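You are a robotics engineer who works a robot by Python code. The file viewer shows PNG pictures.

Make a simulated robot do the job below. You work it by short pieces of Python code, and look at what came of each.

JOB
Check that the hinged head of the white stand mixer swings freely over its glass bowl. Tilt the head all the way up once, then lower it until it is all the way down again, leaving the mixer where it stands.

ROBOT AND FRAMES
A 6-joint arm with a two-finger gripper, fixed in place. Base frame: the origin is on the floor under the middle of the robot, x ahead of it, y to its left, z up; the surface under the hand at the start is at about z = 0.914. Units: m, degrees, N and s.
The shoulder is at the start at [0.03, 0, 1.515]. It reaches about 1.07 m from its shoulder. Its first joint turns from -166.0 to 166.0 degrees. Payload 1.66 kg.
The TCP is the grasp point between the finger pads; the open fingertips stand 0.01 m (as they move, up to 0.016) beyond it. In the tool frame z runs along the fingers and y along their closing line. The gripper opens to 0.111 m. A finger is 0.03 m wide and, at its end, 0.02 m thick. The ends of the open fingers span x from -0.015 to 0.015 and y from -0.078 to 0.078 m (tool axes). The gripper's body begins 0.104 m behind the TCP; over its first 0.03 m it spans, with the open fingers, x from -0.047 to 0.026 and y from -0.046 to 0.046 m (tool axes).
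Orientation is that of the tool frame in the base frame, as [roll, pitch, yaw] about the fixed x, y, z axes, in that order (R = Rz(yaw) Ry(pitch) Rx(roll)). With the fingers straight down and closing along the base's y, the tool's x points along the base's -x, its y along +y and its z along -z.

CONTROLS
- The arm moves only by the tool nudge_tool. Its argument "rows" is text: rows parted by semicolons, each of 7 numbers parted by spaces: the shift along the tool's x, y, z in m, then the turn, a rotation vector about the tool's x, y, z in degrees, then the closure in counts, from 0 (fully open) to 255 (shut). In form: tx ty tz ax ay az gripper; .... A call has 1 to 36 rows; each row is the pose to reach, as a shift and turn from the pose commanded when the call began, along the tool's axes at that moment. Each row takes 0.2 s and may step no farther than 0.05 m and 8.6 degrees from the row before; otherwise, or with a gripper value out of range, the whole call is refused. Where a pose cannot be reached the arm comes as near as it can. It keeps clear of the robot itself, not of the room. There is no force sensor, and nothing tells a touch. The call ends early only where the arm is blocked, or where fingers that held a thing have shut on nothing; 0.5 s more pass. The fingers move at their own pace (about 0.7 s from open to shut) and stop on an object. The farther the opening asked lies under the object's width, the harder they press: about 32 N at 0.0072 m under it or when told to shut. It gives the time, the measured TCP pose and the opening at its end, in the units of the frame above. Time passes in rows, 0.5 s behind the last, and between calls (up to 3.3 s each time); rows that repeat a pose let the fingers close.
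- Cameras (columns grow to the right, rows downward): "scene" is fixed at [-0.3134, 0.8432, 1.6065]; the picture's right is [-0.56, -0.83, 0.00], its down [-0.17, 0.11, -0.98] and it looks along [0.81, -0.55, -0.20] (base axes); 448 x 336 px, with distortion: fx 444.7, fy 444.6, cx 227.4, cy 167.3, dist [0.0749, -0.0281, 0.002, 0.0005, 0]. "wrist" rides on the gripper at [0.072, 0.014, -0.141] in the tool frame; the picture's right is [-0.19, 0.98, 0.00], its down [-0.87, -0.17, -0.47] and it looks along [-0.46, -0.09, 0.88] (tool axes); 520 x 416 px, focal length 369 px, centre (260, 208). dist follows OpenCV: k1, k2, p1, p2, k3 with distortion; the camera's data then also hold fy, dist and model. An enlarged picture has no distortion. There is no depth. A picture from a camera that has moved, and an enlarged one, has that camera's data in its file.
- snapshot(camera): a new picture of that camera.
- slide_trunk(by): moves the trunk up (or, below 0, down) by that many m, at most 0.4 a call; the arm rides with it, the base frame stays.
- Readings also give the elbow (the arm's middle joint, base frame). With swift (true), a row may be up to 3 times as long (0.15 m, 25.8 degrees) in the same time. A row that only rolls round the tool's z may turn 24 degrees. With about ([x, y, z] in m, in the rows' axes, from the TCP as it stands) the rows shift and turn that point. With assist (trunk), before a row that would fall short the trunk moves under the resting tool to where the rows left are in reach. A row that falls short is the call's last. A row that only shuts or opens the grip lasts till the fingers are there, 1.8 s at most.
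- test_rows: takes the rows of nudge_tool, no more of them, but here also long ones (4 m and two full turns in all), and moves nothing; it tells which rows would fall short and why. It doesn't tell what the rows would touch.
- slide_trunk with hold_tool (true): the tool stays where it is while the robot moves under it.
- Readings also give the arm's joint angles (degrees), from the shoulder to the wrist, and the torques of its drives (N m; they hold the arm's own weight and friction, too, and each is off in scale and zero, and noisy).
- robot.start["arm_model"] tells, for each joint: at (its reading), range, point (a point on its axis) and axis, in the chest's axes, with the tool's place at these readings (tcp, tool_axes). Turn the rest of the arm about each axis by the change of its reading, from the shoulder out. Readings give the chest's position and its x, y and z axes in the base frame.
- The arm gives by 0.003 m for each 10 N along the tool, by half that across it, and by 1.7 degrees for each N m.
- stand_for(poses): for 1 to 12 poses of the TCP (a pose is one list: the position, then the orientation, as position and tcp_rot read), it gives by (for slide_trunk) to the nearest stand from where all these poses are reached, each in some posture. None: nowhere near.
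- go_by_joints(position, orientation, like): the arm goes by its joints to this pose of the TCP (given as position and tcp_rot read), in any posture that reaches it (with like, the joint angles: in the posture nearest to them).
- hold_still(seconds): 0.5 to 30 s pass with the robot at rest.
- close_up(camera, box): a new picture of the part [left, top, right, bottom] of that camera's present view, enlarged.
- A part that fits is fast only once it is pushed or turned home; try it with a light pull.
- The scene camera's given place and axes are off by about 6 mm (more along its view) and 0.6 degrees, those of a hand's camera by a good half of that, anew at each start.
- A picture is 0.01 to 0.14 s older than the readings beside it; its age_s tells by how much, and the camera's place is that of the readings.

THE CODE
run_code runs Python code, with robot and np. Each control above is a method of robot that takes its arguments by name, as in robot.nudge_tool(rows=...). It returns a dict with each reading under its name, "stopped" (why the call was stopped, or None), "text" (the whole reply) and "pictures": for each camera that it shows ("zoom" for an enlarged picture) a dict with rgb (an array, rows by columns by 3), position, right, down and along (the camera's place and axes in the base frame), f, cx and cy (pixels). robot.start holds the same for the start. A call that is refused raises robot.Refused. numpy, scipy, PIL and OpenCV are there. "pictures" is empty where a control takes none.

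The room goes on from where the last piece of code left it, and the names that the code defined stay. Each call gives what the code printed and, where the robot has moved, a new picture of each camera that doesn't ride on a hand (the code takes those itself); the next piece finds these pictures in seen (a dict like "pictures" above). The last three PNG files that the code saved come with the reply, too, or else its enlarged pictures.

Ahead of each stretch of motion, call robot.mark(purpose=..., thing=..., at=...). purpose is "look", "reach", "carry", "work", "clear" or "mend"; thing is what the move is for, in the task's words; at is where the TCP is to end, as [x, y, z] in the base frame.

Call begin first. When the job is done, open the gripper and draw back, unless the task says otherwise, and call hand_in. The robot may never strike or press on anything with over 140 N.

Request:
begin()

```text
The code runs in /workdir/runs/start0.
t: 0.0
position: [0.4283, 0.1291, 1.48]
tcp_rot: [180.0, 0.0, 180.0]
opening: 0.111
joint angles: [-17.9, 1.8, 0.0, 117.4, 0.0, 90.0, 17.9]
joint torques: [0.04, -9.96, 0.27, -11.05, 0.08, -0.09, -0.02]
elbow: [0.0406, 0.0024, 1.8903]
trunk travel left (down, up): [-0.512, 0.078]
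chest position: [0.0014, -0.0006, 1.5152]
chest axes: [[1.0, 0.0004, 0.0], [-0.0004, 1.0, 0.0], [0.0, 0.0, 1.0]]
at 0 s; pictures: scene
```

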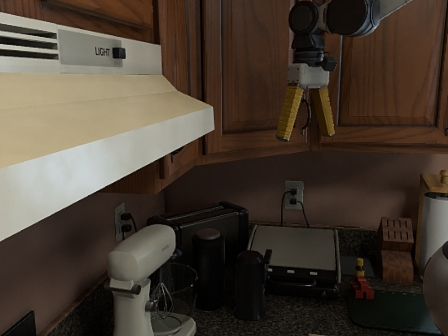

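```python
from PIL import Image
import json
print({k:v for k,v in robot.start.items() if k!='pictures'})
def save(p,name,scale=1):
    im=Image.fromarray(p['rgb'])
    if scale!=1: im=im.resize((int(im.width*scale),int(im.height*scale)),Image.LANCZOS)
    im.save(name)
s=robot.snapshot(camera='scene'); w=robot.snapshot(camera='wrist')
print({k:v for k,v in s['pictures']['scene'].items() if k!='rgb'})
print({k:v for k,v in w['pictures']['wrist'].items() if k!='rgb'})
S0=s['pictures']['scene'];W0=w['pictures']['wrist']
save(S0,'s.png',2.5);save(W0,'w.png',2)
z=robot.close_up(camera='scene',box=[80,206,230,336]);Z0=z['pictures']['zoom']
print({k:v for k,v in Z0.items() if k!='rgb'},Z0['rgb'].shape)
save(Z0,'z.png',2)
```

```text
{'stopped': None, 'text': 't: 0.0\nposition: [0.4283, 0.1291, 1.48]\ntcp_rot: [180.0, 0.0, 180.0]\nopening: 0.111\njoint angles: [-17.9, 1.8, 0.0, 117.4, 0.0, 90.0, 17.9]\njoint torques: [0.04, -9.96, 0.27, -11.05, 0.08, -0.09, -0.02]\nelbow: [0.0406, 0.0024, 1.8903]\ntrunk travel left (down, up): [-0.512, 0.078]\nchest position: [0.0014, -0.0006, 1.5152]\nchest axes: [[1.0, 0.0004, 0.0], [-0.0004, 1.0, 0.0], [0.0, 0.0, 1.0]]', 't': 0.0, 'position': [0.4283, 0.1291, 1.48], 'tcp_rot': [180.0, 0.0, 180.0], 'opening': 0.111, 'joint angles': [-17.9, 1.8, 0.0, 117.4, 0.0, 90.0, 17.9], 'joint torques': [0.04, -9.96, 0.27, -11.05, 0.08, -0.09, -0.02], 'elbow': [0.0406, 0.0024, 1.8903], 'trunk travel left (down, up)': [-0.512, 0.078], 'chest position': [0.0014, -0.0006, 1.5152], 'chest axes': [[1.0, 0.0004, 0.0], [-0.0004, 1.0, 0.0], [0.0, 0.0, 1.0]], 'arm_model': {'at': [-17.95, 1.78, 0.0, 117.39, 0.0, 90.0, 17.93], 'range': [[-164.0, 164.0], [-52.0, 84.0], [0.0, 0.0], [28.0, 167.0], [-164.0, 164.0], [-115.0, 115.0], [-172.0, 172.0]], 'point': [[0.03, 0.0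, -0.1675], [0.03, 0.0, 0.0], [0.0334, 0.0011, 0.1123], [0.0411, 0.0036, 0.3742], [0.333, 0.0982, 0.2152], [0.4282, 0.129, 0.2152], [0.4282, 0.129, 0.1502]], 'axis': [[0.0, 0.0, -1.0], [0.0, 0.0, 0.0], [0.0, 0.0, 0.0], [0.0, 0.0, 0.0], [0.9513, 0.3082, 0.0], [-0.3082, 0.9513, 0.0], [0.0001, 0.0, -1.0]], 'slides': [False, False, False, False, False, False, False], 'tcp': [0.4282, 0.129, -0.0346], 'tool_axes': [[-1.0, -0.0004, -0.0001], [-0.0003, 1.0, 0.0], [0.0001, 0.0, -1.0]]}}
{'position': array([-0.3134,  0.8432,  1.6065]), 'right': array([-0.5608, -0.828 ,  0.    ]), 'down': array([-0.1662,  0.1126, -0.9796]), 'along': array([ 0.8111, -0.5493, -0.2008]), 'f': 444.7, 'cx': 227.4, 'cy': 167.3, 'fy': 444.6, 'dist': array([ 0.0749, -0.0281,  0.002 ,  0.0005,  0.    ]), 'model': 'radial', 'age_s': 0.059}
{'position': array([0.3568, 0.1428, 1.6205]), 'right': array([ 1.904e-01,  9.817e-01, -3.000e-04]), 'down': array([ 0.866 , -0.1678,  0.471 ]), 'along': array([ 0.4624, -0.0899, -0.8821]), 'f': 369.3, 'cx': 260.0, 'cy': 208.0, 'age_s': 0.037}
{'position': array([-0.3134,  0.8432,  1.6065]), 'right': array([-0.5608, -0.828 ,  0.    ]), 'down': array([-0.1662,  0.1126, -0.9796]), 'along': array([ 0.8111, -0.5493, -0.2008]), 'f': 1152.3, 'cx': 410.0, 'cy': -99.3, 'age_s': 0.059} (333, 448, 3)
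at 0 s; pictures: s.png, w.png, z.png
```

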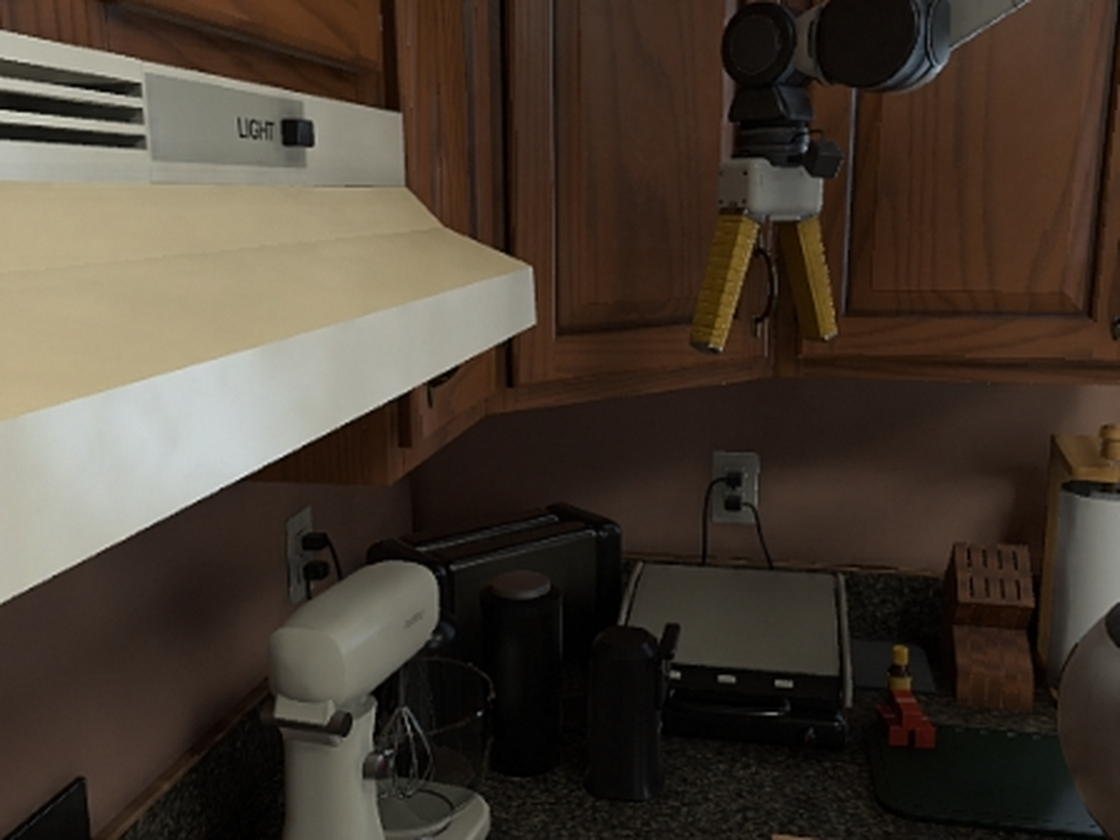

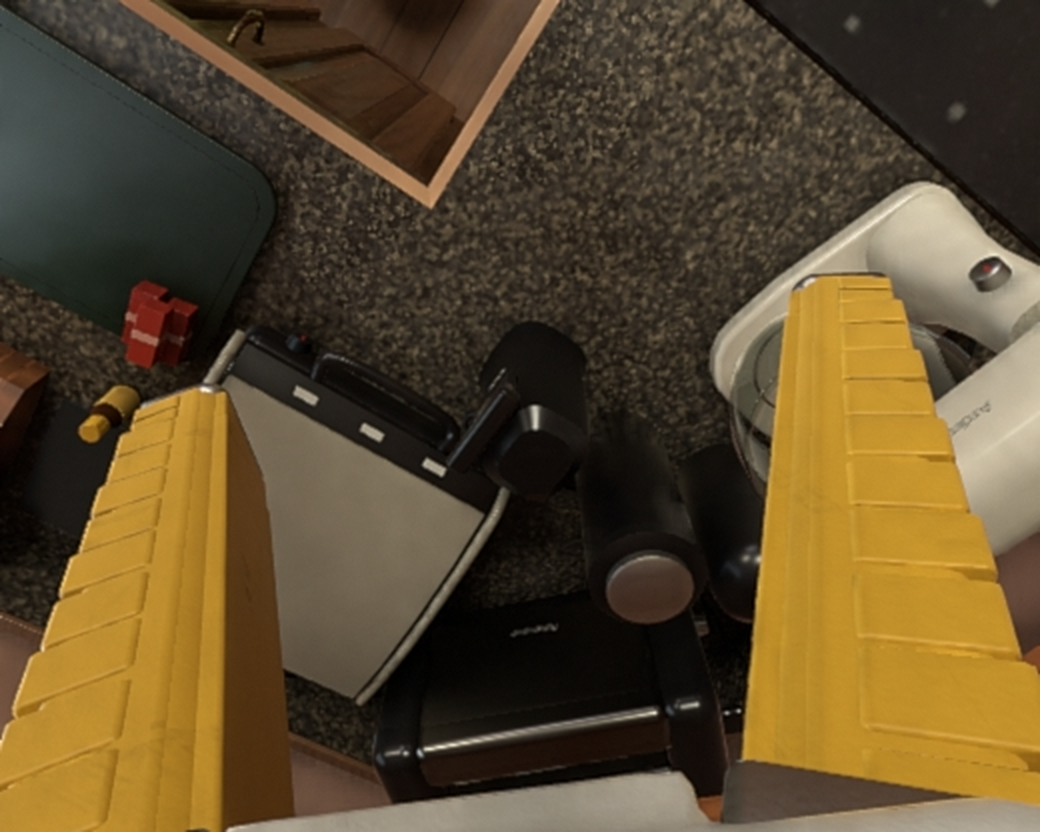

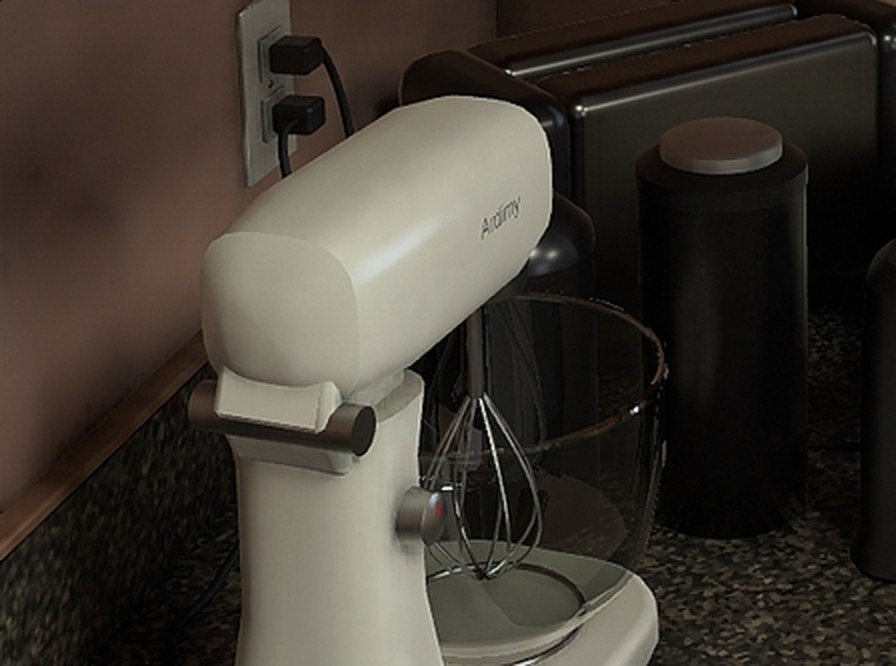

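```python
def cu(cam,box,name,scale=2,gamma=0.7):
    z=robot.close_up(camera=cam,box=box)['pictures']['zoom']
    a=(255*(z['rgb']/255.)**gamma).astype(np.uint8)
    im=Image.fromarray(a); im=im.resize((int(im.width*scale),int(im.height*scale)),Image.LANCZOS); im.save(name)
    print(name,{k:v for k,v in z.items() if k in('f','cx','cy')},z['rgb'].shape)
    return z
Z1=cu('scene',[100,266,193,336],'z1.png')
Z2=cu('scene',[100,215,193,285],'z2.png')
Z3=cu('wrist',[340,80,520,290],'z3.png')
```

```text
z1.png {'f': 2146.4, 'cx': 610.6, 'cy': -471.5} (333, 448, 3)
z2.png {'f': 2126.4, 'cx': 608.4, 'cy': -226.5} (333, 448, 3)
z3.png {'f': 731.6, 'cx': 5.0, 'cy': 253.6} (416, 520, 3)
at 0 s; pictures: z1.png, z2.png, z3.png
```

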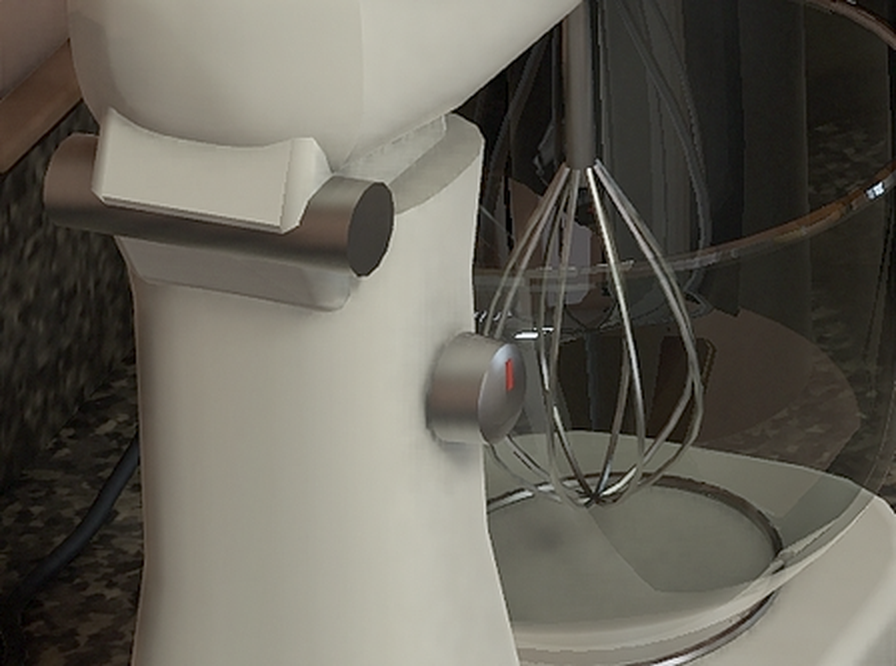

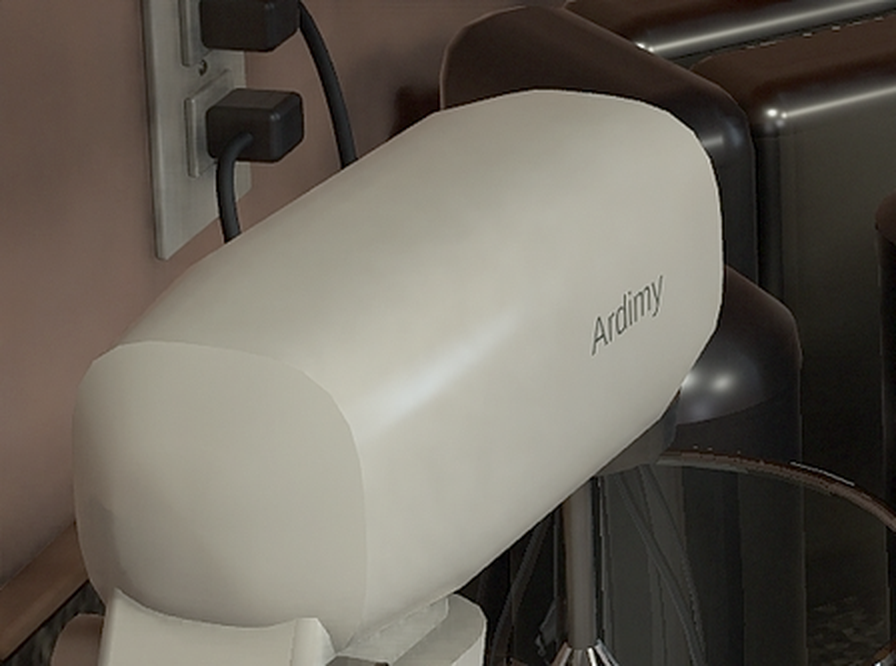

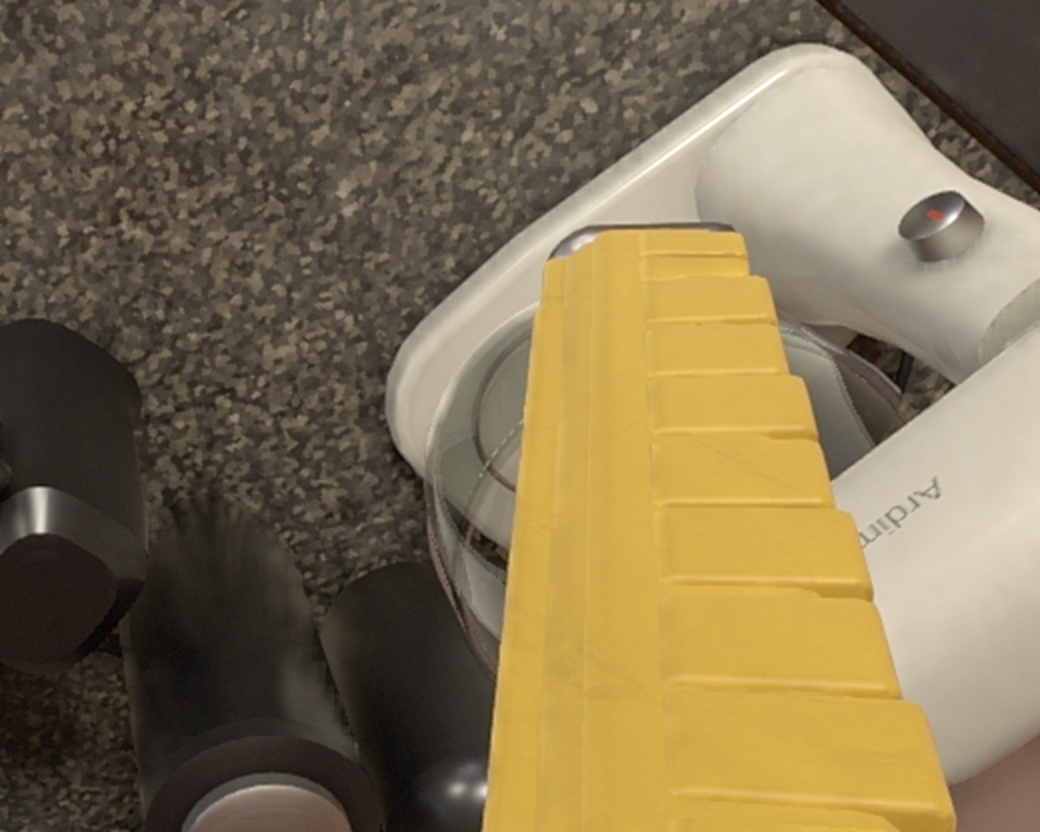

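```python
import cv2
def ray(p,u,v,sc=1):
    u=(u+0.5)/sc-0.5; v=(v+0.5)/sc-0.5
    if 'dist' in p and p['dist'] is not None:
        K=np.array([[p['f'],0,p['cx']],[0,p.get('fy',p['f']),p['cy']],[0,0,1]])
        x,y=cv2.undistortPoints(np.array([[[u,v]]],float),K,np.array(p['dist']))[0,0]
    else:
        x=(u-p['cx'])/p['f'];y=(v-p['cy'])/p['f']
    d=np.array(p['along'])+x*np.array(p['right'])+y*np.array(p['down'])
    return np.array(p['position'],float),d/np.linalg.norm(d)
def tri(*rs):
    A=np.zeros((3,3));b=np.zeros(3)
    for o,d in rs:
        M=np.eye(3)-np.outer(d,d);A+=M;b+=M@o
    X=np.linalg.solve(A,b)
    return X.round(4),[round(float(np.linalg.norm(np.cross(X-o,d))),4) for o,d in rs]
def atz(r,z):
    o,d=r;return (o+d*(z-o[2])/d[2]).round(4)
def proj(p,X,sc=1):
    X=np.atleast_2d(X)-np.array(p['position'])
    c=np.stack([X@np.array(p['right']),X@np.array(p['down']),X@np.array(p['along'])],1)
    if 'dist' in p and p['dist'] is not None:
        K=np.array([[p['f'],0,p['cx']],[0,p.get('fy',p['f']),p['cy']],[0,0,1]])
        uv=cv2.projectPoints(c,np.zeros(3),np.zeros(3),K,np.array(p['dist']))[0][:,0]
    else: uv=c[:,:2]/c[:,2:]*p['f']+[p['cx'],p['cy']]
    return (uv+0.5)*sc-0.5
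print('red',tri(ray(Z1,510,374,2),ray(Z3,935,215,2)))
print('A foot',tri(ray(Z2,591,354,2),ray(Z3,938,477,2)))
print('A top',tri(ray(Z2,600,318,2),ray(Z3,941,500,2)))
for uv in [(800,45),(388,400),(415,325),(770,52)]: print(uv,atz(ray(Z3,*uv,2),0.914),atz(ray(Z3,*uv,2),0.93))
print('stove edge',atz(ray(Z3,815,0,2),0.914),atz(ray(Z3,1040,195,2),0.914))
print('counter corner',atz(ray(W0,431,207,2),0.914),atz(ray(W0,560,0,2),0.914),atz(ray(W0,120,0,2),0.914))
print('canister top',tri(ray(Z0,720,137,2),ray(W0,650,590,2)))
```

```text
red (array([0.5795, 0.4502, 1.0842]), [0.0026, 0.0026])
A foot (array([0.6293, 0.4013, 1.1862]), [0.0026, 0.0026])
A top (array([0.6323, 0.3975, 1.1946]), [0.0032, 0.0032])
(800, 45) [0.5564 0.4805 0.914 ] [0.5518 0.4728 0.93  ]
(388, 400) [0.7018 0.2782 0.914 ] [0.694  0.2751 0.93  ]
(415, 325) [0.6623 0.2948 0.914 ] [0.6554 0.2914 0.93  ]
(770, 52) [0.557  0.4668 0.914 ] [0.5524 0.4595 0.93  ]
stove edge [0.5369 0.4861 0.914 ] [0.6524 0.6004 0.914 ]
counter corner [0.4915 0.0306 0.914 ] [0.3471 0.178  0.914 ] [ 0.2773 -0.182   0.914 ]
canister top (array([0.7902, 0.1686, 1.1407]), [0.0013, 0.0013])
at 0 s; pictures: none, as the robot has not moved
```

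```python
def atplane(r,n,c):
    o,d=r;n=np.array(n);return (o+d*(c-n@o)/(n@d)).round(4)
t_=np.array([0.7071,-0.7071,0]);n_=np.array([0.7071,0.7071,0])
for nm,uv in dict(cabcorner=(390,484),cabside=(250,481),hoodtop=(533,266),hoodbot=(536,325),hoodup=(405,186),hoodupp=(402,113)).items():
    for c in (0.0,0.036,0.07):
        X=atplane(ray(S0,*uv,2.5),t_,c);print(nm,c,X,round(X@n_,3))
Z4=cu('scene',[90,90,250,210],'z4.png',2.5,0.6)
Z5=cu('scene',[180,90,340,210],'z5.png',2.5,0.6)
Z6=cu('scene',[250,0,448,150],'z6.png',2.5,0.6)
```

```text
cabcorner 0.0 [0.4792 0.4792 1.3773] 0.678
cabcorner 0.036 [0.5141 0.4632 1.3672] 0.691
cabcorner 0.07 [0.547  0.448  1.3576] 0.704
cabside 0.0 [0.5636 0.5636 1.3741] 0.797
cabside 0.036 [0.6022 0.5513 1.3638] 0.816
cabside 0.07 [0.6387 0.5397 1.3542] 0.833
hoodtop 0.0 [0.3957 0.3957 1.5516] 0.56
hoodtop 0.036 [0.4269 0.376  1.5491] 0.568
hoodtop 0.07 [0.4564 0.3574 1.5468] 0.575
hoodbot 0.0 [0.3943 0.3943 1.5073] 0.558
hoodbot 0.036 [0.4254 0.3745 1.503 ] 0.566
hoodbot 0.07 [0.4549 0.3559 1.4989] 0.573
hoodup 0.0 [0.4651 0.4651 1.6098] 0.658
hoodup 0.036 [0.4993 0.4484 1.6099] 0.67
hoodup 0.07 [0.5317 0.4327 1.6101] 0.682
hoodupp 0.0 [0.4654 0.4654 1.6624] 0.658
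hoodupp 0.036 [0.4997 0.4488 1.6649] 0.671
hoodupp 0.07 [0.5321 0.4331 1.6672] 0.682
z4.png {'f': 1234.8, 'cx': 382.1, 'cy': 214.3} (333, 448, 3)
z5.png {'f': 1234.8, 'cx': 134.1, 'cy': 214.3} (333, 448, 3)
z6.png {'f': 994.4, 'cx': -43.7, 'cy': 371.3} (333, 448, 3)
at 0 s; pictures: z4.png, z5.png, z6.png
```

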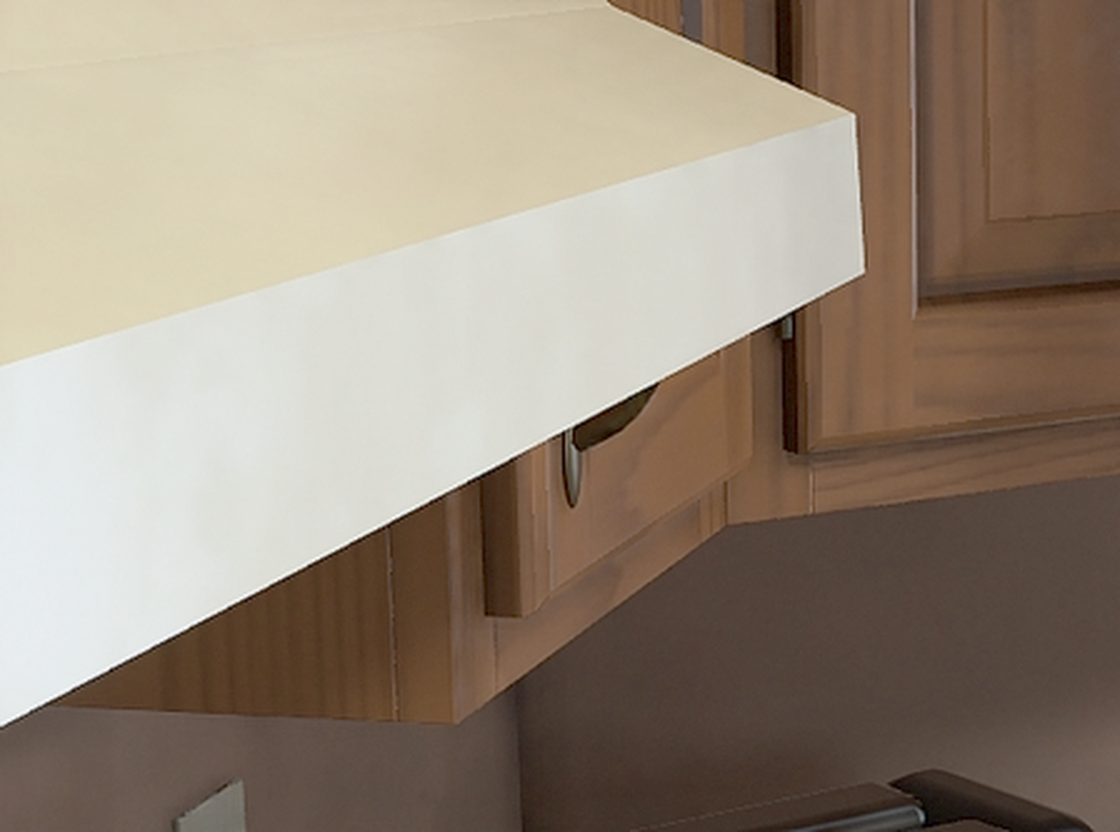

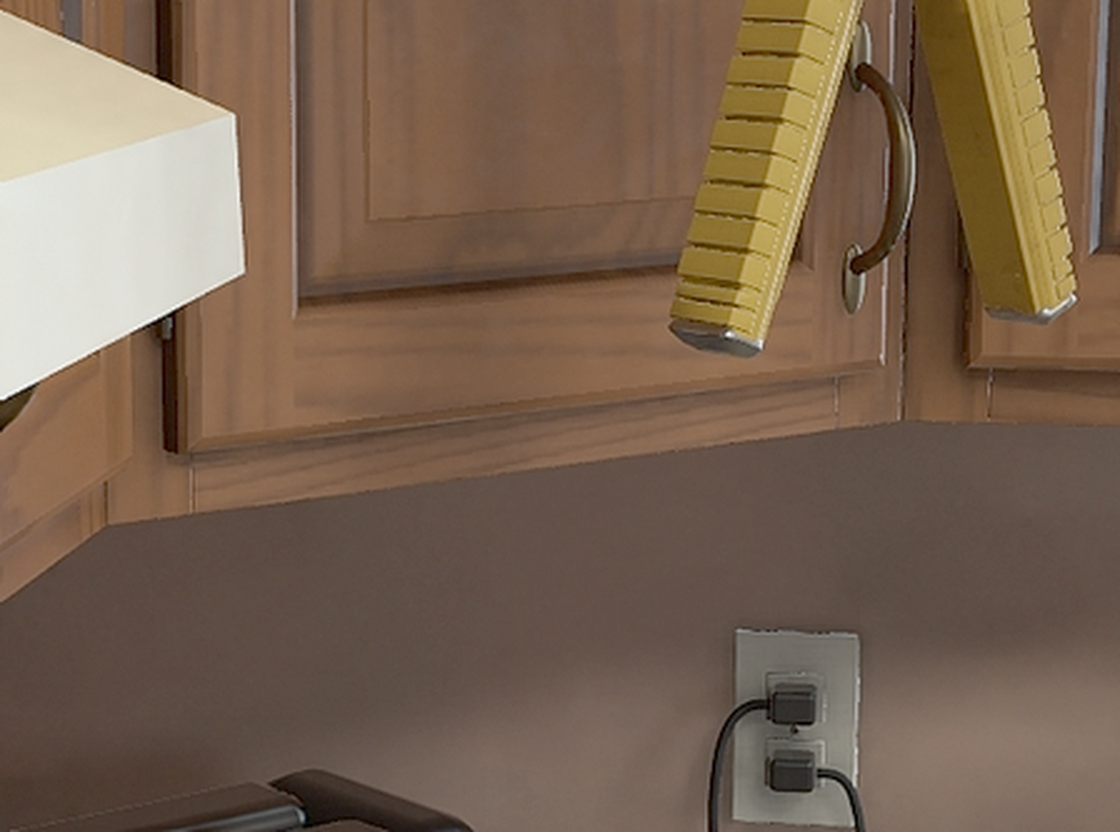

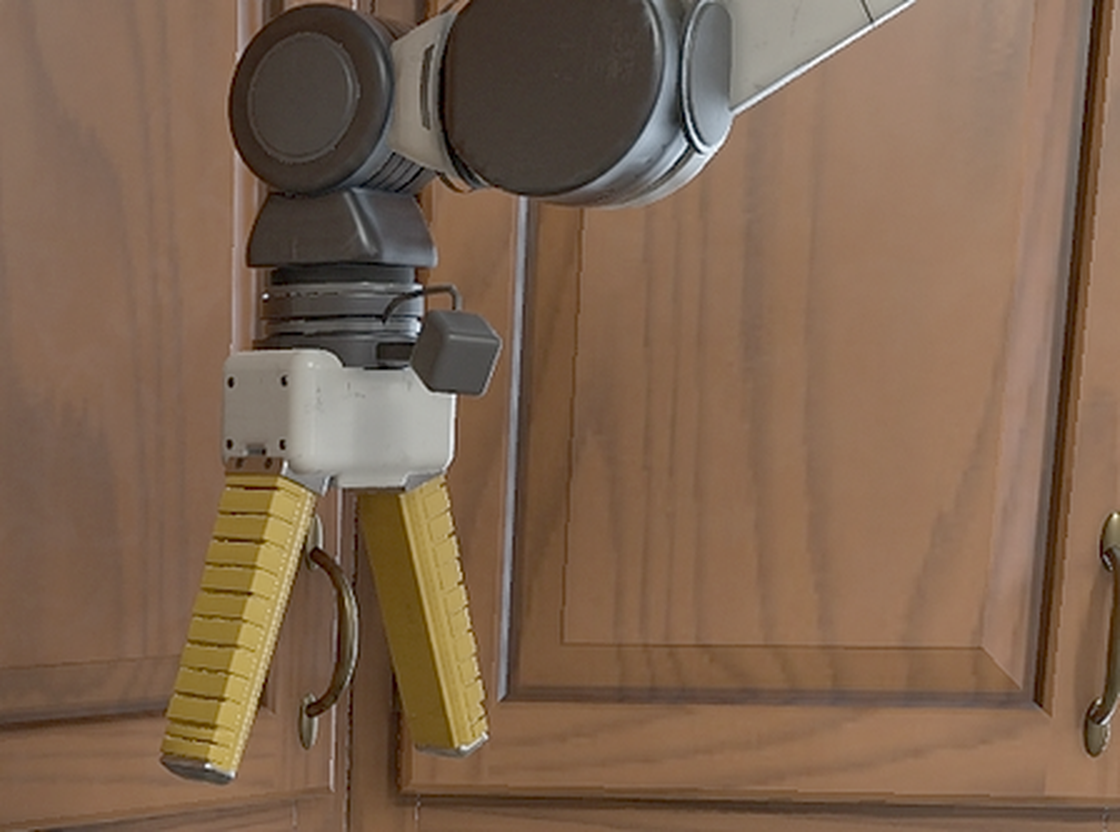

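```python
def hd(a,b): d=b-a; return round(np.degrees(np.arctan2(d[1],d[0])),1),round(np.linalg.norm(d),4)
print('hinge block edge',hd(atz(ray(Z1,282,230,2),1.15),atz(ray(Z1,104,200,2),1.15)))
print('text baseline scene',hd(atz(ray(Z2,591,354,2),1.186),atz(ray(Z2,653,309,2),1.186)))
print('text baseline wrist',hd(atz(ray(Z3,938,477,2),1.186),atz(ray(Z3,862,535,2),1.186)))
print('head lower sil wrist',hd(atz(ray(Z3,1038,325,2),1.16),atz(ray(Z3,835,478,2),1.16)))
print('base edge',hd(atz(ray(Z3,760,60,2),0.92),atz(ray(Z3,430,312,2),0.92)))
print('cab front bottom',atz(ray(Z4,457,723,2.5),1.37),atz(ray(Z4,727,525,2.5),1.37),atz(ray(Z5,905,421,2.5),1.37),atz(ray(Z4,60,706,2.5),1.37))
psi=np.radians(-57);u_=np.array([np.cos(psi),np.sin(psi),0]);a_=np.array([-np.sin(psi),np.cos(psi),0])
A=np.array([0.6293,0.4013,1.1862]);print(A@a_,np.array([0.5795,0.4502,1.0842])@a_)
for hw in (0.04,0.045,0.05):
    c=A@a_+hw
    print('hw',hw)
    for nm,r in dict(shaft=ray(Z1,580,160,2),tip=ray(Z1,595,500,2),hingemid=ray(Z1,215,204,2),shafttop=ray(Z2,580,480,2)).items():
        X=atplane(r,a_,c);print(nm,X,round(X@u_,4))
```

```text
hinge block edge (np.float64(37.5), np.float64(0.0466))
text baseline scene (np.float64(-55.3), np.float64(0.0328))
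text baseline wrist (np.float64(-51.9), np.float64(0.0293))
head lower sil wrist (np.float64(-53.5), np.float64(0.0779))
base edge (np.float64(-58.8), np.float64(0.1851))
cab front bottom [0.4978 0.4715 1.37  ] [0.7102 0.2574 1.37  ] [ 0.7152 -0.1742  1.37  ] [0.5828 0.5619 1.37  ]
0.7463390331595857 0.7312060876881384
hw 0.04
shaft [0.6947 0.3741 1.0714] 0.0646
tip [0.6958 0.3723 0.9676] 0.0667
hingemid [0.6061 0.5104 1.1331] -0.098
shafttop [0.6957 0.3725 1.1181] 0.0665
hw 0.045
shaft [0.7032 0.3701 1.0669] 0.0726
tip [0.7044 0.3683 0.9622] 0.0748
hingemid [0.6139 0.5076 1.1291] -0.0914
shafttop [0.7042 0.3685 1.114 ] 0.0745
hw 0.05
shaft [0.7118 0.3661 1.0623] 0.0806
tip [0.7129 0.3643 0.9567] 0.0827
hingemid [0.6217 0.5048 1.1251] -0.0848
shafttop [0.7128 0.3645 1.1098] 0.0825
at 0 s; pictures: none, as the robot has not moved
```

```python
from scipy.spatial.transform import Rotation as Rot, Slerp
Zv=np.array([0,0,1.])
def frame(psi):
    p=np.radians(psi);return np.array([np.cos(p),np.sin(p),0]),np.array([-np.sin(p),np.cos(p),0])
def grasp(H,psi,gu,gz,ga,pitch,th=0,back=0):
    u,a=frame(psi);p=np.radians(pitch)
    z=a*np.cos(p)-Zv*np.sin(p);x=u;y=np.cross(z,x);R=np.stack([x,y,z],1)
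    P=gu*u+gz*Zv+ga*a-back*z
    Q=Rot.from_rotvec(-a*np.radians(th)).as_matrix()
    return H+Q@P,Q@R
def pl(P,R): return [float(v) for v in P]+[float(v) for v in Rot.from_matrix(R).as_euler('xyz',degrees=True)]
H=np.array([0.61,0.51,1.13])
def ik(P,R,sz):
    W=P-0.25*R[:,2];az=np.arctan2(W[1],W[0]-0.0314);r=np.hypot(W[0]-0.0314,W[1])-0.1;h=W[2]-sz
    d=np.hypot(r,h);b=np.arctan2(r,h);L1,L2=0.3744,0.3456
    j2=b-np.arccos((L1**2+d*d-L2**2)/(2*L1*d));j4=b+np.arccos((L2**2+d*d-L1**2)/(2*L2*d))
    Rl=Rot.from_euler('z',-az).as_matrix()@R@Rot.from_euler('y',-90,degrees=True).as_matrix()
    e=Rot.from_matrix(Rl).as_euler('XYX',degrees=True)
    return np.r_[np.degrees([-az,j2,j4]),e].round(1)
R0=Rot.from_euler('xyz',robot.start['tcp_rot'],degrees=True).as_matrix();P0=np.array(robot.start['position'])
print(ik(P0,R0,1.515))
poses=[grasp(H,-55,0.125,0.06,-0.02,10,0,0.12)]+[grasp(H,-55,0.125,0.06,-0.02,10,th) for th in (0,15,30,45,60,75)]
for P,R in poses: print(P.round(3),ik(P,R,1.215),ik(P,R,1.265)[:3])
print(robot.stand_for(poses=[pl(*p) for p in poses])['text'])
```

```text
[-18.    1.6 117.4   0.   90.   18. ]
[0.569 0.328 1.211] [ -29.2   20.8  154.1   30.    11.6 -120.5] [-29.2  30.7 164.4]
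[0.665 0.396 1.19 ] [ -30.5   34.7  146.9   23.8   10.9 -114.2] [-30.5  41.9 153.9]
[0.654 0.412 1.22 ] [-34.1  30.6 142.7  -9.8   9.8 -95.3] [-34.1  37.5 150.1]
[0.639 0.434 1.244] [-38.4  28.2 139.5 -43.8  12.  -75.9] [-38.4  34.8 147.2]
[0.62  0.461 1.261] [-43.   27.5 137.7 -64.7  16.7 -69.8] [-43.   33.9 145.3]
[0.6   0.49  1.268] [-47.7  28.5 137.3 -76.6  22.  -72.9] [-47.7  34.8 144.8]
[0.579 0.52  1.266] [-52.1  31.1 138.3 -84.3  26.8 -80.3] [-52.1  37.4 145.5]
by: -0.3
at 0 s; pictures: scene
```

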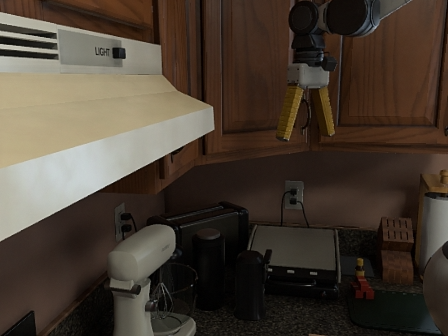

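```python
G0=cu('scene',[255,55,375,145],'g0.png',2.5,0.6)
robot.mark(purpose='reach',thing='head of the white stand mixer',at=[0.665,0.396,1.19])
r=robot.slide_trunk(by=-0.3);print(r['text'])
def cur(r): return np.array(r['position']),Rot.from_euler('xyz',r['tcp_rot'],degrees=True).as_matrix()
P1,R1=cur(r)
def rows(Pc,Rc,ps,g):
    out=[]
    for i,(P,R) in enumerate(ps):
        t=Rc.T@(P-Pc);w=Rot.from_matrix(Rc.T@R).as_rotvec(degrees=True)
        gi=g[i] if hasattr(g,'__len__') else g
        out.append(' '.join(f'{v:.5f}' for v in t)+' '+' '.join(f'{v:.3f}' for v in w)+f' {int(gi)}')
    return '; '.join(out)
Pp,Rp=grasp(H,-55,0.125,0.06,-0.02,12,0,0.125)
def wpath(Pa,Ra,Pb,Rb,n,off=0.25):
    sl=Slerp([0,1],Rot.from_matrix([Ra,Rb]));out=[]
    for i in range(1,n+1):
        s=i/n;s=s*s*(3-2*s);R=sl(s).as_matrix()
        W=(1-s)*(Pa-off*Ra[:,2])+s*(Pb-off*Rb[:,2]);out.append((W+off*R[:,2],R))
    return out
path=wpath(P1,R1,Pp,Rp,24,0.1)
for P,R in path[1::2]: print(P.round(3),round(P@n_,3),ik(P,R,1.215))
print(robot.test_rows(rows=rows(P1,R1,path,0))['text'])
G1=cu('scene',[245,200,365,290],'g1.png',2.5,0.6)
W1=robot.snapshot(camera='wrist')['pictures']['wrist'];save(W1,'w.png',2)
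```

```text
g0.png {'f': 1650.5, 'cx': -98.8, 'cy': 415.3} (333, 448, 3)
t: 4.2
position: [0.4272, 0.1291, 1.1822]
tcp_rot: [180.0, 0.0, 180.0]
opening: 0.111
joint angles: [-18.0, 1.7, 0.0, 117.3, 0.0, 90.0, 18.0]
joint torques: [0.45, -9.64, 0.25, -10.36, 0.06, -0.01, 0.0]
elbow: [0.0377, 0.001, 1.5904]
trunk travel left (down, up): [-0.212, 0.378]
chest position: [-0.0, -0.0, 1.2159]
chest axes: [[1.0, 0.0, 0.0], [0.0, 1.0, 0.0], [0.0, 0.0, 1.0]]
[0.431 0.13  1.181] 0.397 [-18.8   1.2 117.2  -1.3  88.7  16.9]
[0.442 0.135 1.18 ] 0.408 [-20.9   0.8 117.9  -4.9  85.1  13.6]
[0.46  0.143 1.178] 0.426 [-23.9   0.4 119.3 -10.1  79.5   8.8]
[0.481 0.156 1.179] 0.451 [-27.1   0.2 121.7 -16.3  72.3   2.9]
[0.505 0.174 1.183] 0.48 [-30.1   0.6 125.4 -22.7  63.6  -4. ]
[0.527 0.199 1.189] 0.513 [-32.2   2.  130.3 -28.3  53.6 -12.1]
[0.544 0.227 1.196] 0.545 [-33.    4.5 135.8 -31.8  42.7 -21.9]
[0.556 0.256 1.204] 0.575 [-32.7   7.9 141.3 -31.3  31.7 -34.4]
[0.563 0.284 1.21 ] 0.599 [-31.7  11.7 145.9 -23.6  22.  -52.2]
[0.565 0.306 1.213] 0.616 [-30.4  15.  149.1  -5.5  15.6 -78.2]
[0.565 0.321 1.215] 0.627 [ -29.5   17.2  150.8   16.5   13.4 -105.3]
[0.565 0.326 1.216] 0.63 [ -29.1   18.   151.3   25.7   13.3 -116.4]
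every row is in reach
g1.png {'f': 1653.4, 'cx': -62.4, 'cy': -120.5} (333, 448, 3)
at 4 s; pictures: scene, g0.png, g1.png, w.png
```

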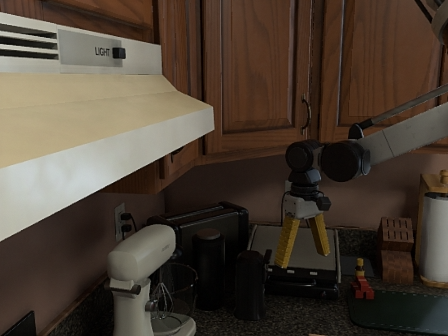

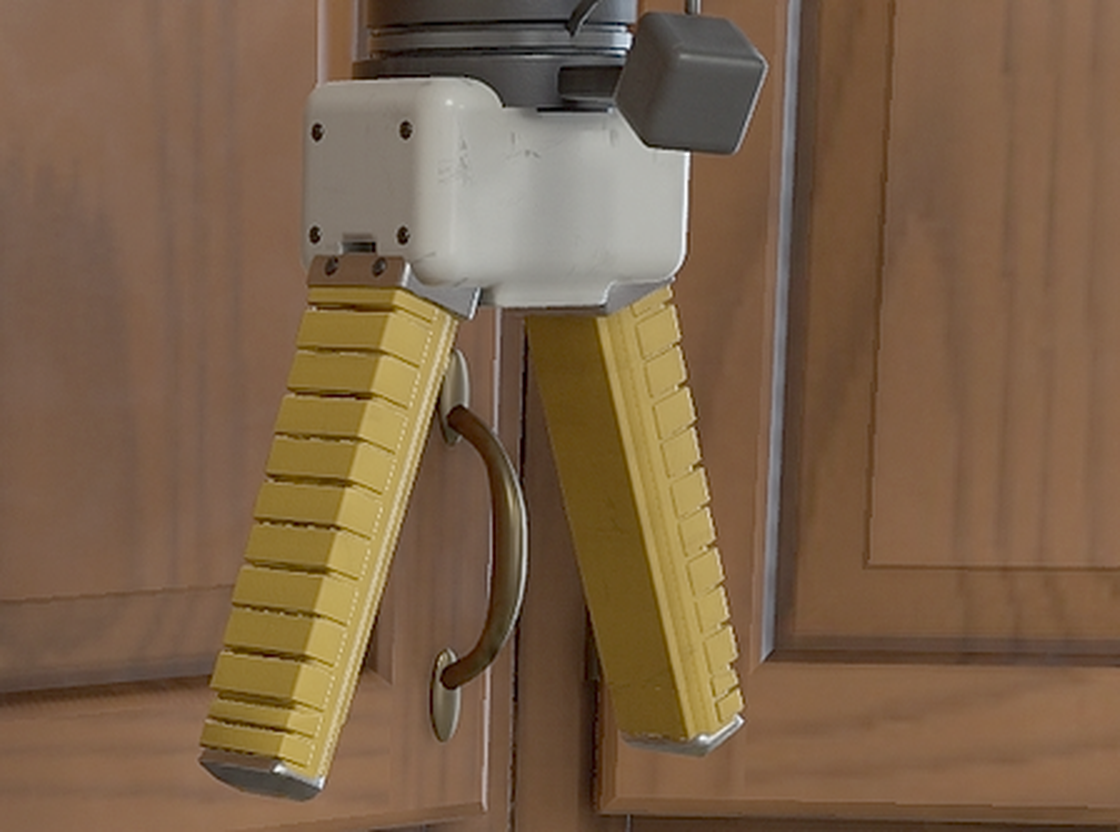

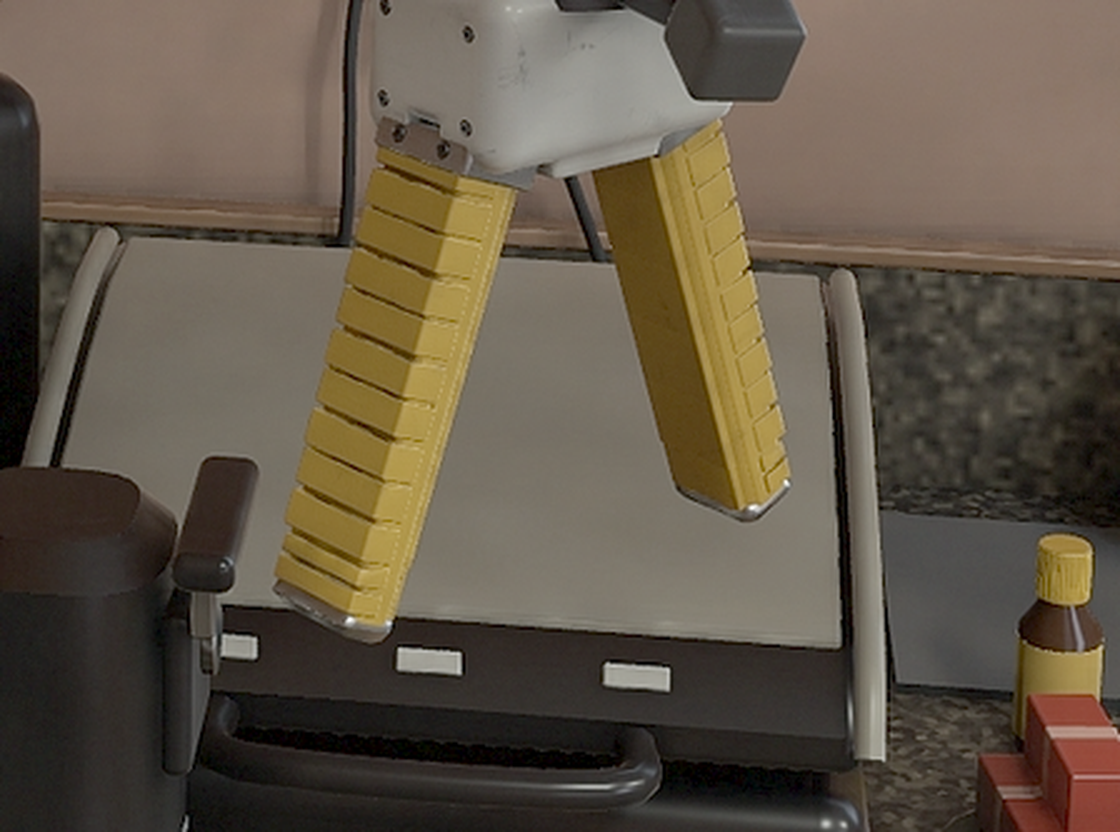

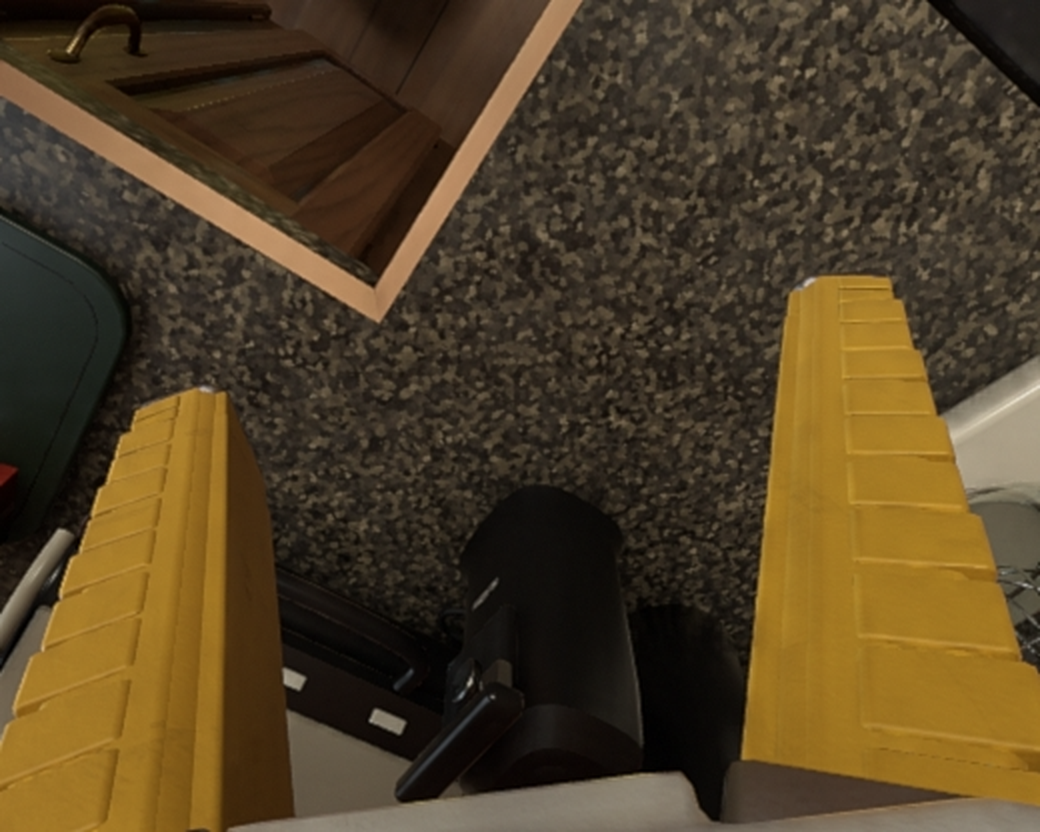

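```python
path=wpath(P1,R1,Pp,Rp,22,0.1)
r=robot.nudge_tool(rows=rows(P1,R1,path,0));print(r['text']);print(pl(Pp,Rp))
P2,R2=cur(r);r2=r
W2=robot.snapshot(camera='wrist')['pictures']['wrist'];save(W2,'w.png',2)
G2=cu('scene',[100,205,275,336],'g2.png',2.5,0.6)
```

```text
Traceback (most recent call last):
  File "code8", line 2, in <module>
    r=robot.nudge_tool(rows=rows(P1,R1,path,0));print(r['text']);print(pl(Pp,Rp))
Refused: row 9 steps farther than a row can; nothing moved
at 4 s; pictures: scene
```

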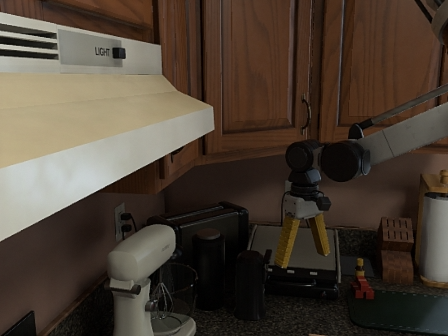

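```python
path=wpath(P1,R1,Pp,Rp,27,0.1)
print(max(np.degrees(Rot.from_matrix(a[1].T@b[1]).magnitude()) for a,b in zip(path,path[1:])))
r=robot.nudge_tool(rows=rows(P1,R1,path,0));print(r['text']);print(pl(Pp,Rp))
P2,R2=cur(r);r2=r
W2=robot.snapshot(camera='wrist')['pictures']['wrist'];save(W2,'w.png',2)
G2=cu('scene',[100,205,275,336],'g2.png',2.5,0.6)
```

```text
7.659901912706637
t: 10.0
position: [0.5659, 0.3261, 1.2137]
tcp_rot: [-102.1, 0.0, -54.9]
opening: 0.111
joint angles: [-28.8, 18.7, 0.0, 151.6, 27.0, 13.5, -117.7]
joint torques: [-0.69, -12.37, 0.37, -8.53, 0.36, -1.13, -0.09]
elbow: [0.1368, 0.0603, 1.5687]
joints allow a turn about the tool's z of: [290.0, -60.0]
trunk travel left (down, up): [-0.212, 0.378]
chest position: [0.0001, 0.0001, 1.2158]
chest axes: [[1.0, 0.0, -0.0001], [0.0, 1.0, -0.0001], [0.0001, 0.0001, 1.0]]
[0.5651575628134172, 0.32600416385507736, 1.21598896135222, -101.99999999999997, 1.2722218725854067e-14, -55.0]
g2.png {'f': 1144.5, 'cx': 325.7, 'cy': -96.3} (333, 448, 3)
at 10 s; pictures: scene, w.png, g2.png
```

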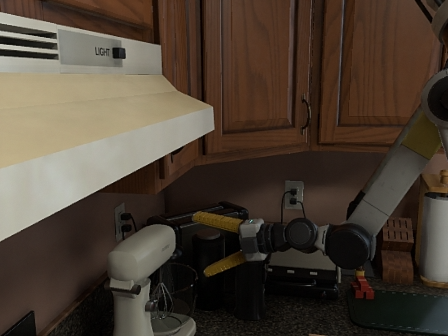

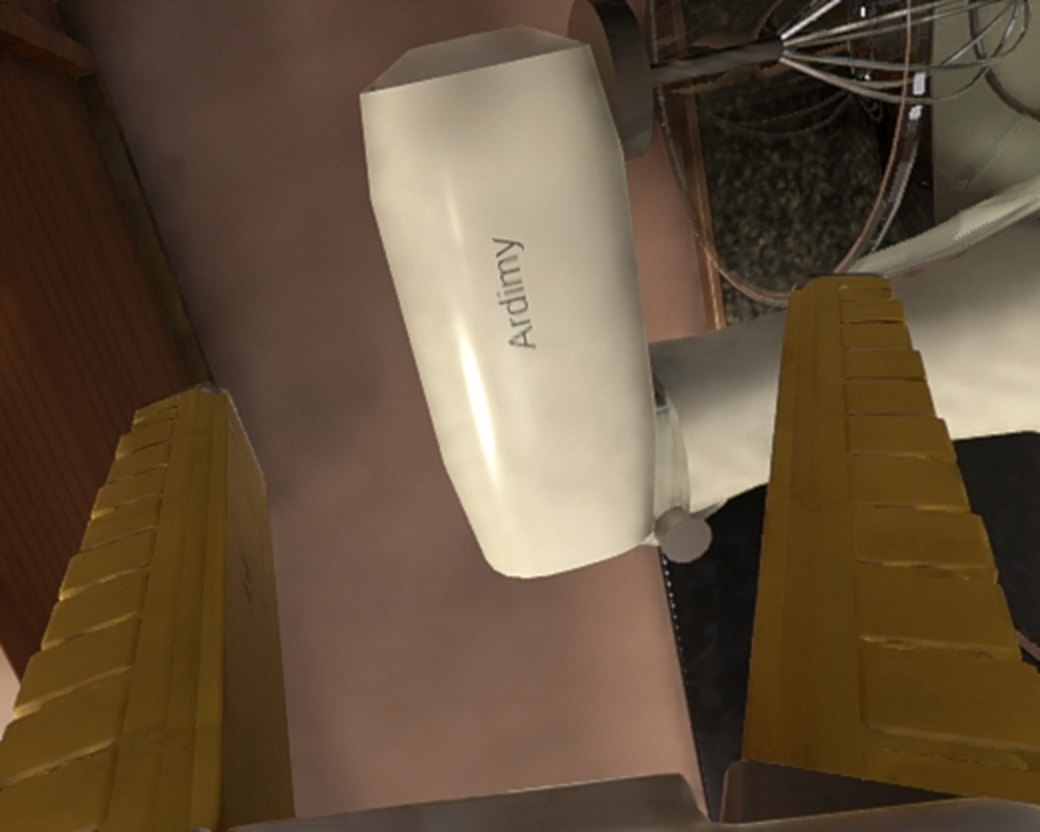

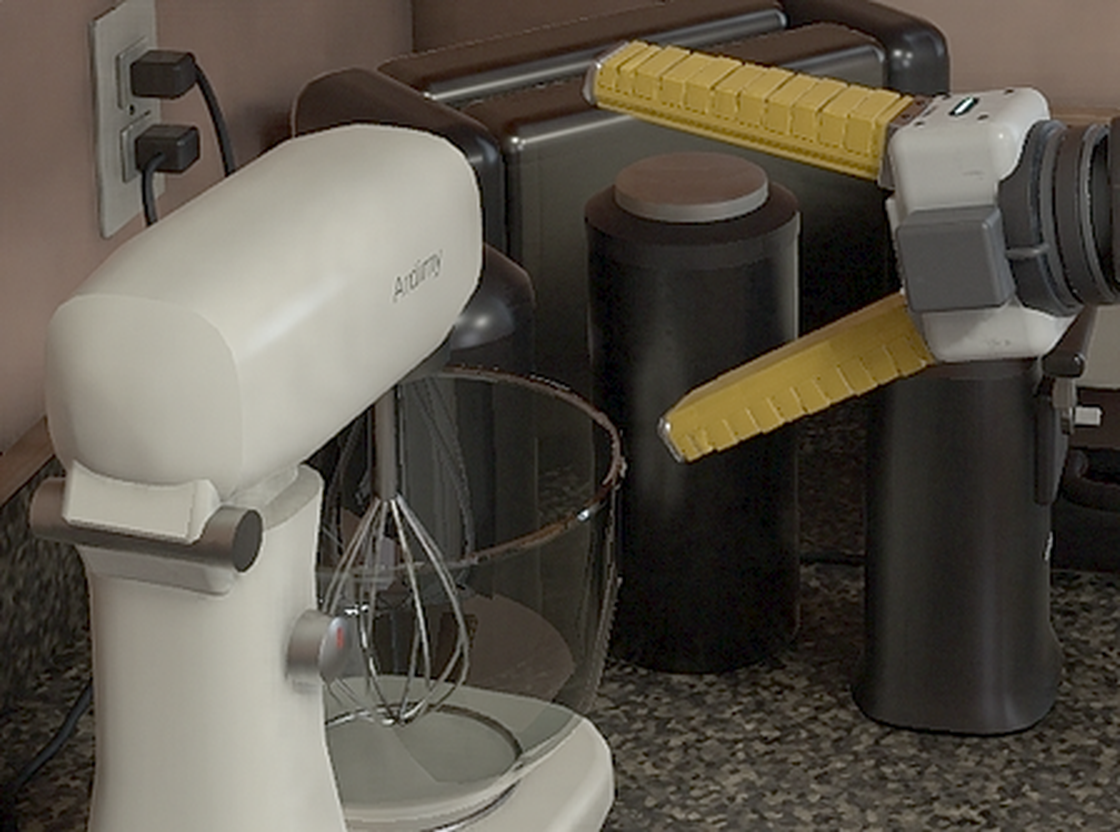

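```python
A1=cu('wrist',[210,105,310,185],'a1.png',2,0.8)
A2=cu('wrist',[285,215,385,295],'a2.png',2,0.7)
A3=cu('wrist',[320,0,520,160],'a3.png',2,0.7)
```

```text
a1.png {'f': 1920.6, 'cx': 260.0, 'cy': 535.6} (416, 520, 3)
a2.png {'f': 1920.6, 'cx': -130.0, 'cy': -36.4} (416, 520, 3)
a3.png {'f': 960.3, 'cx': -156.0, 'cy': 540.8} (416, 520, 3)
at 10 s; pictures: a1.png, a2.png, a3.png
```

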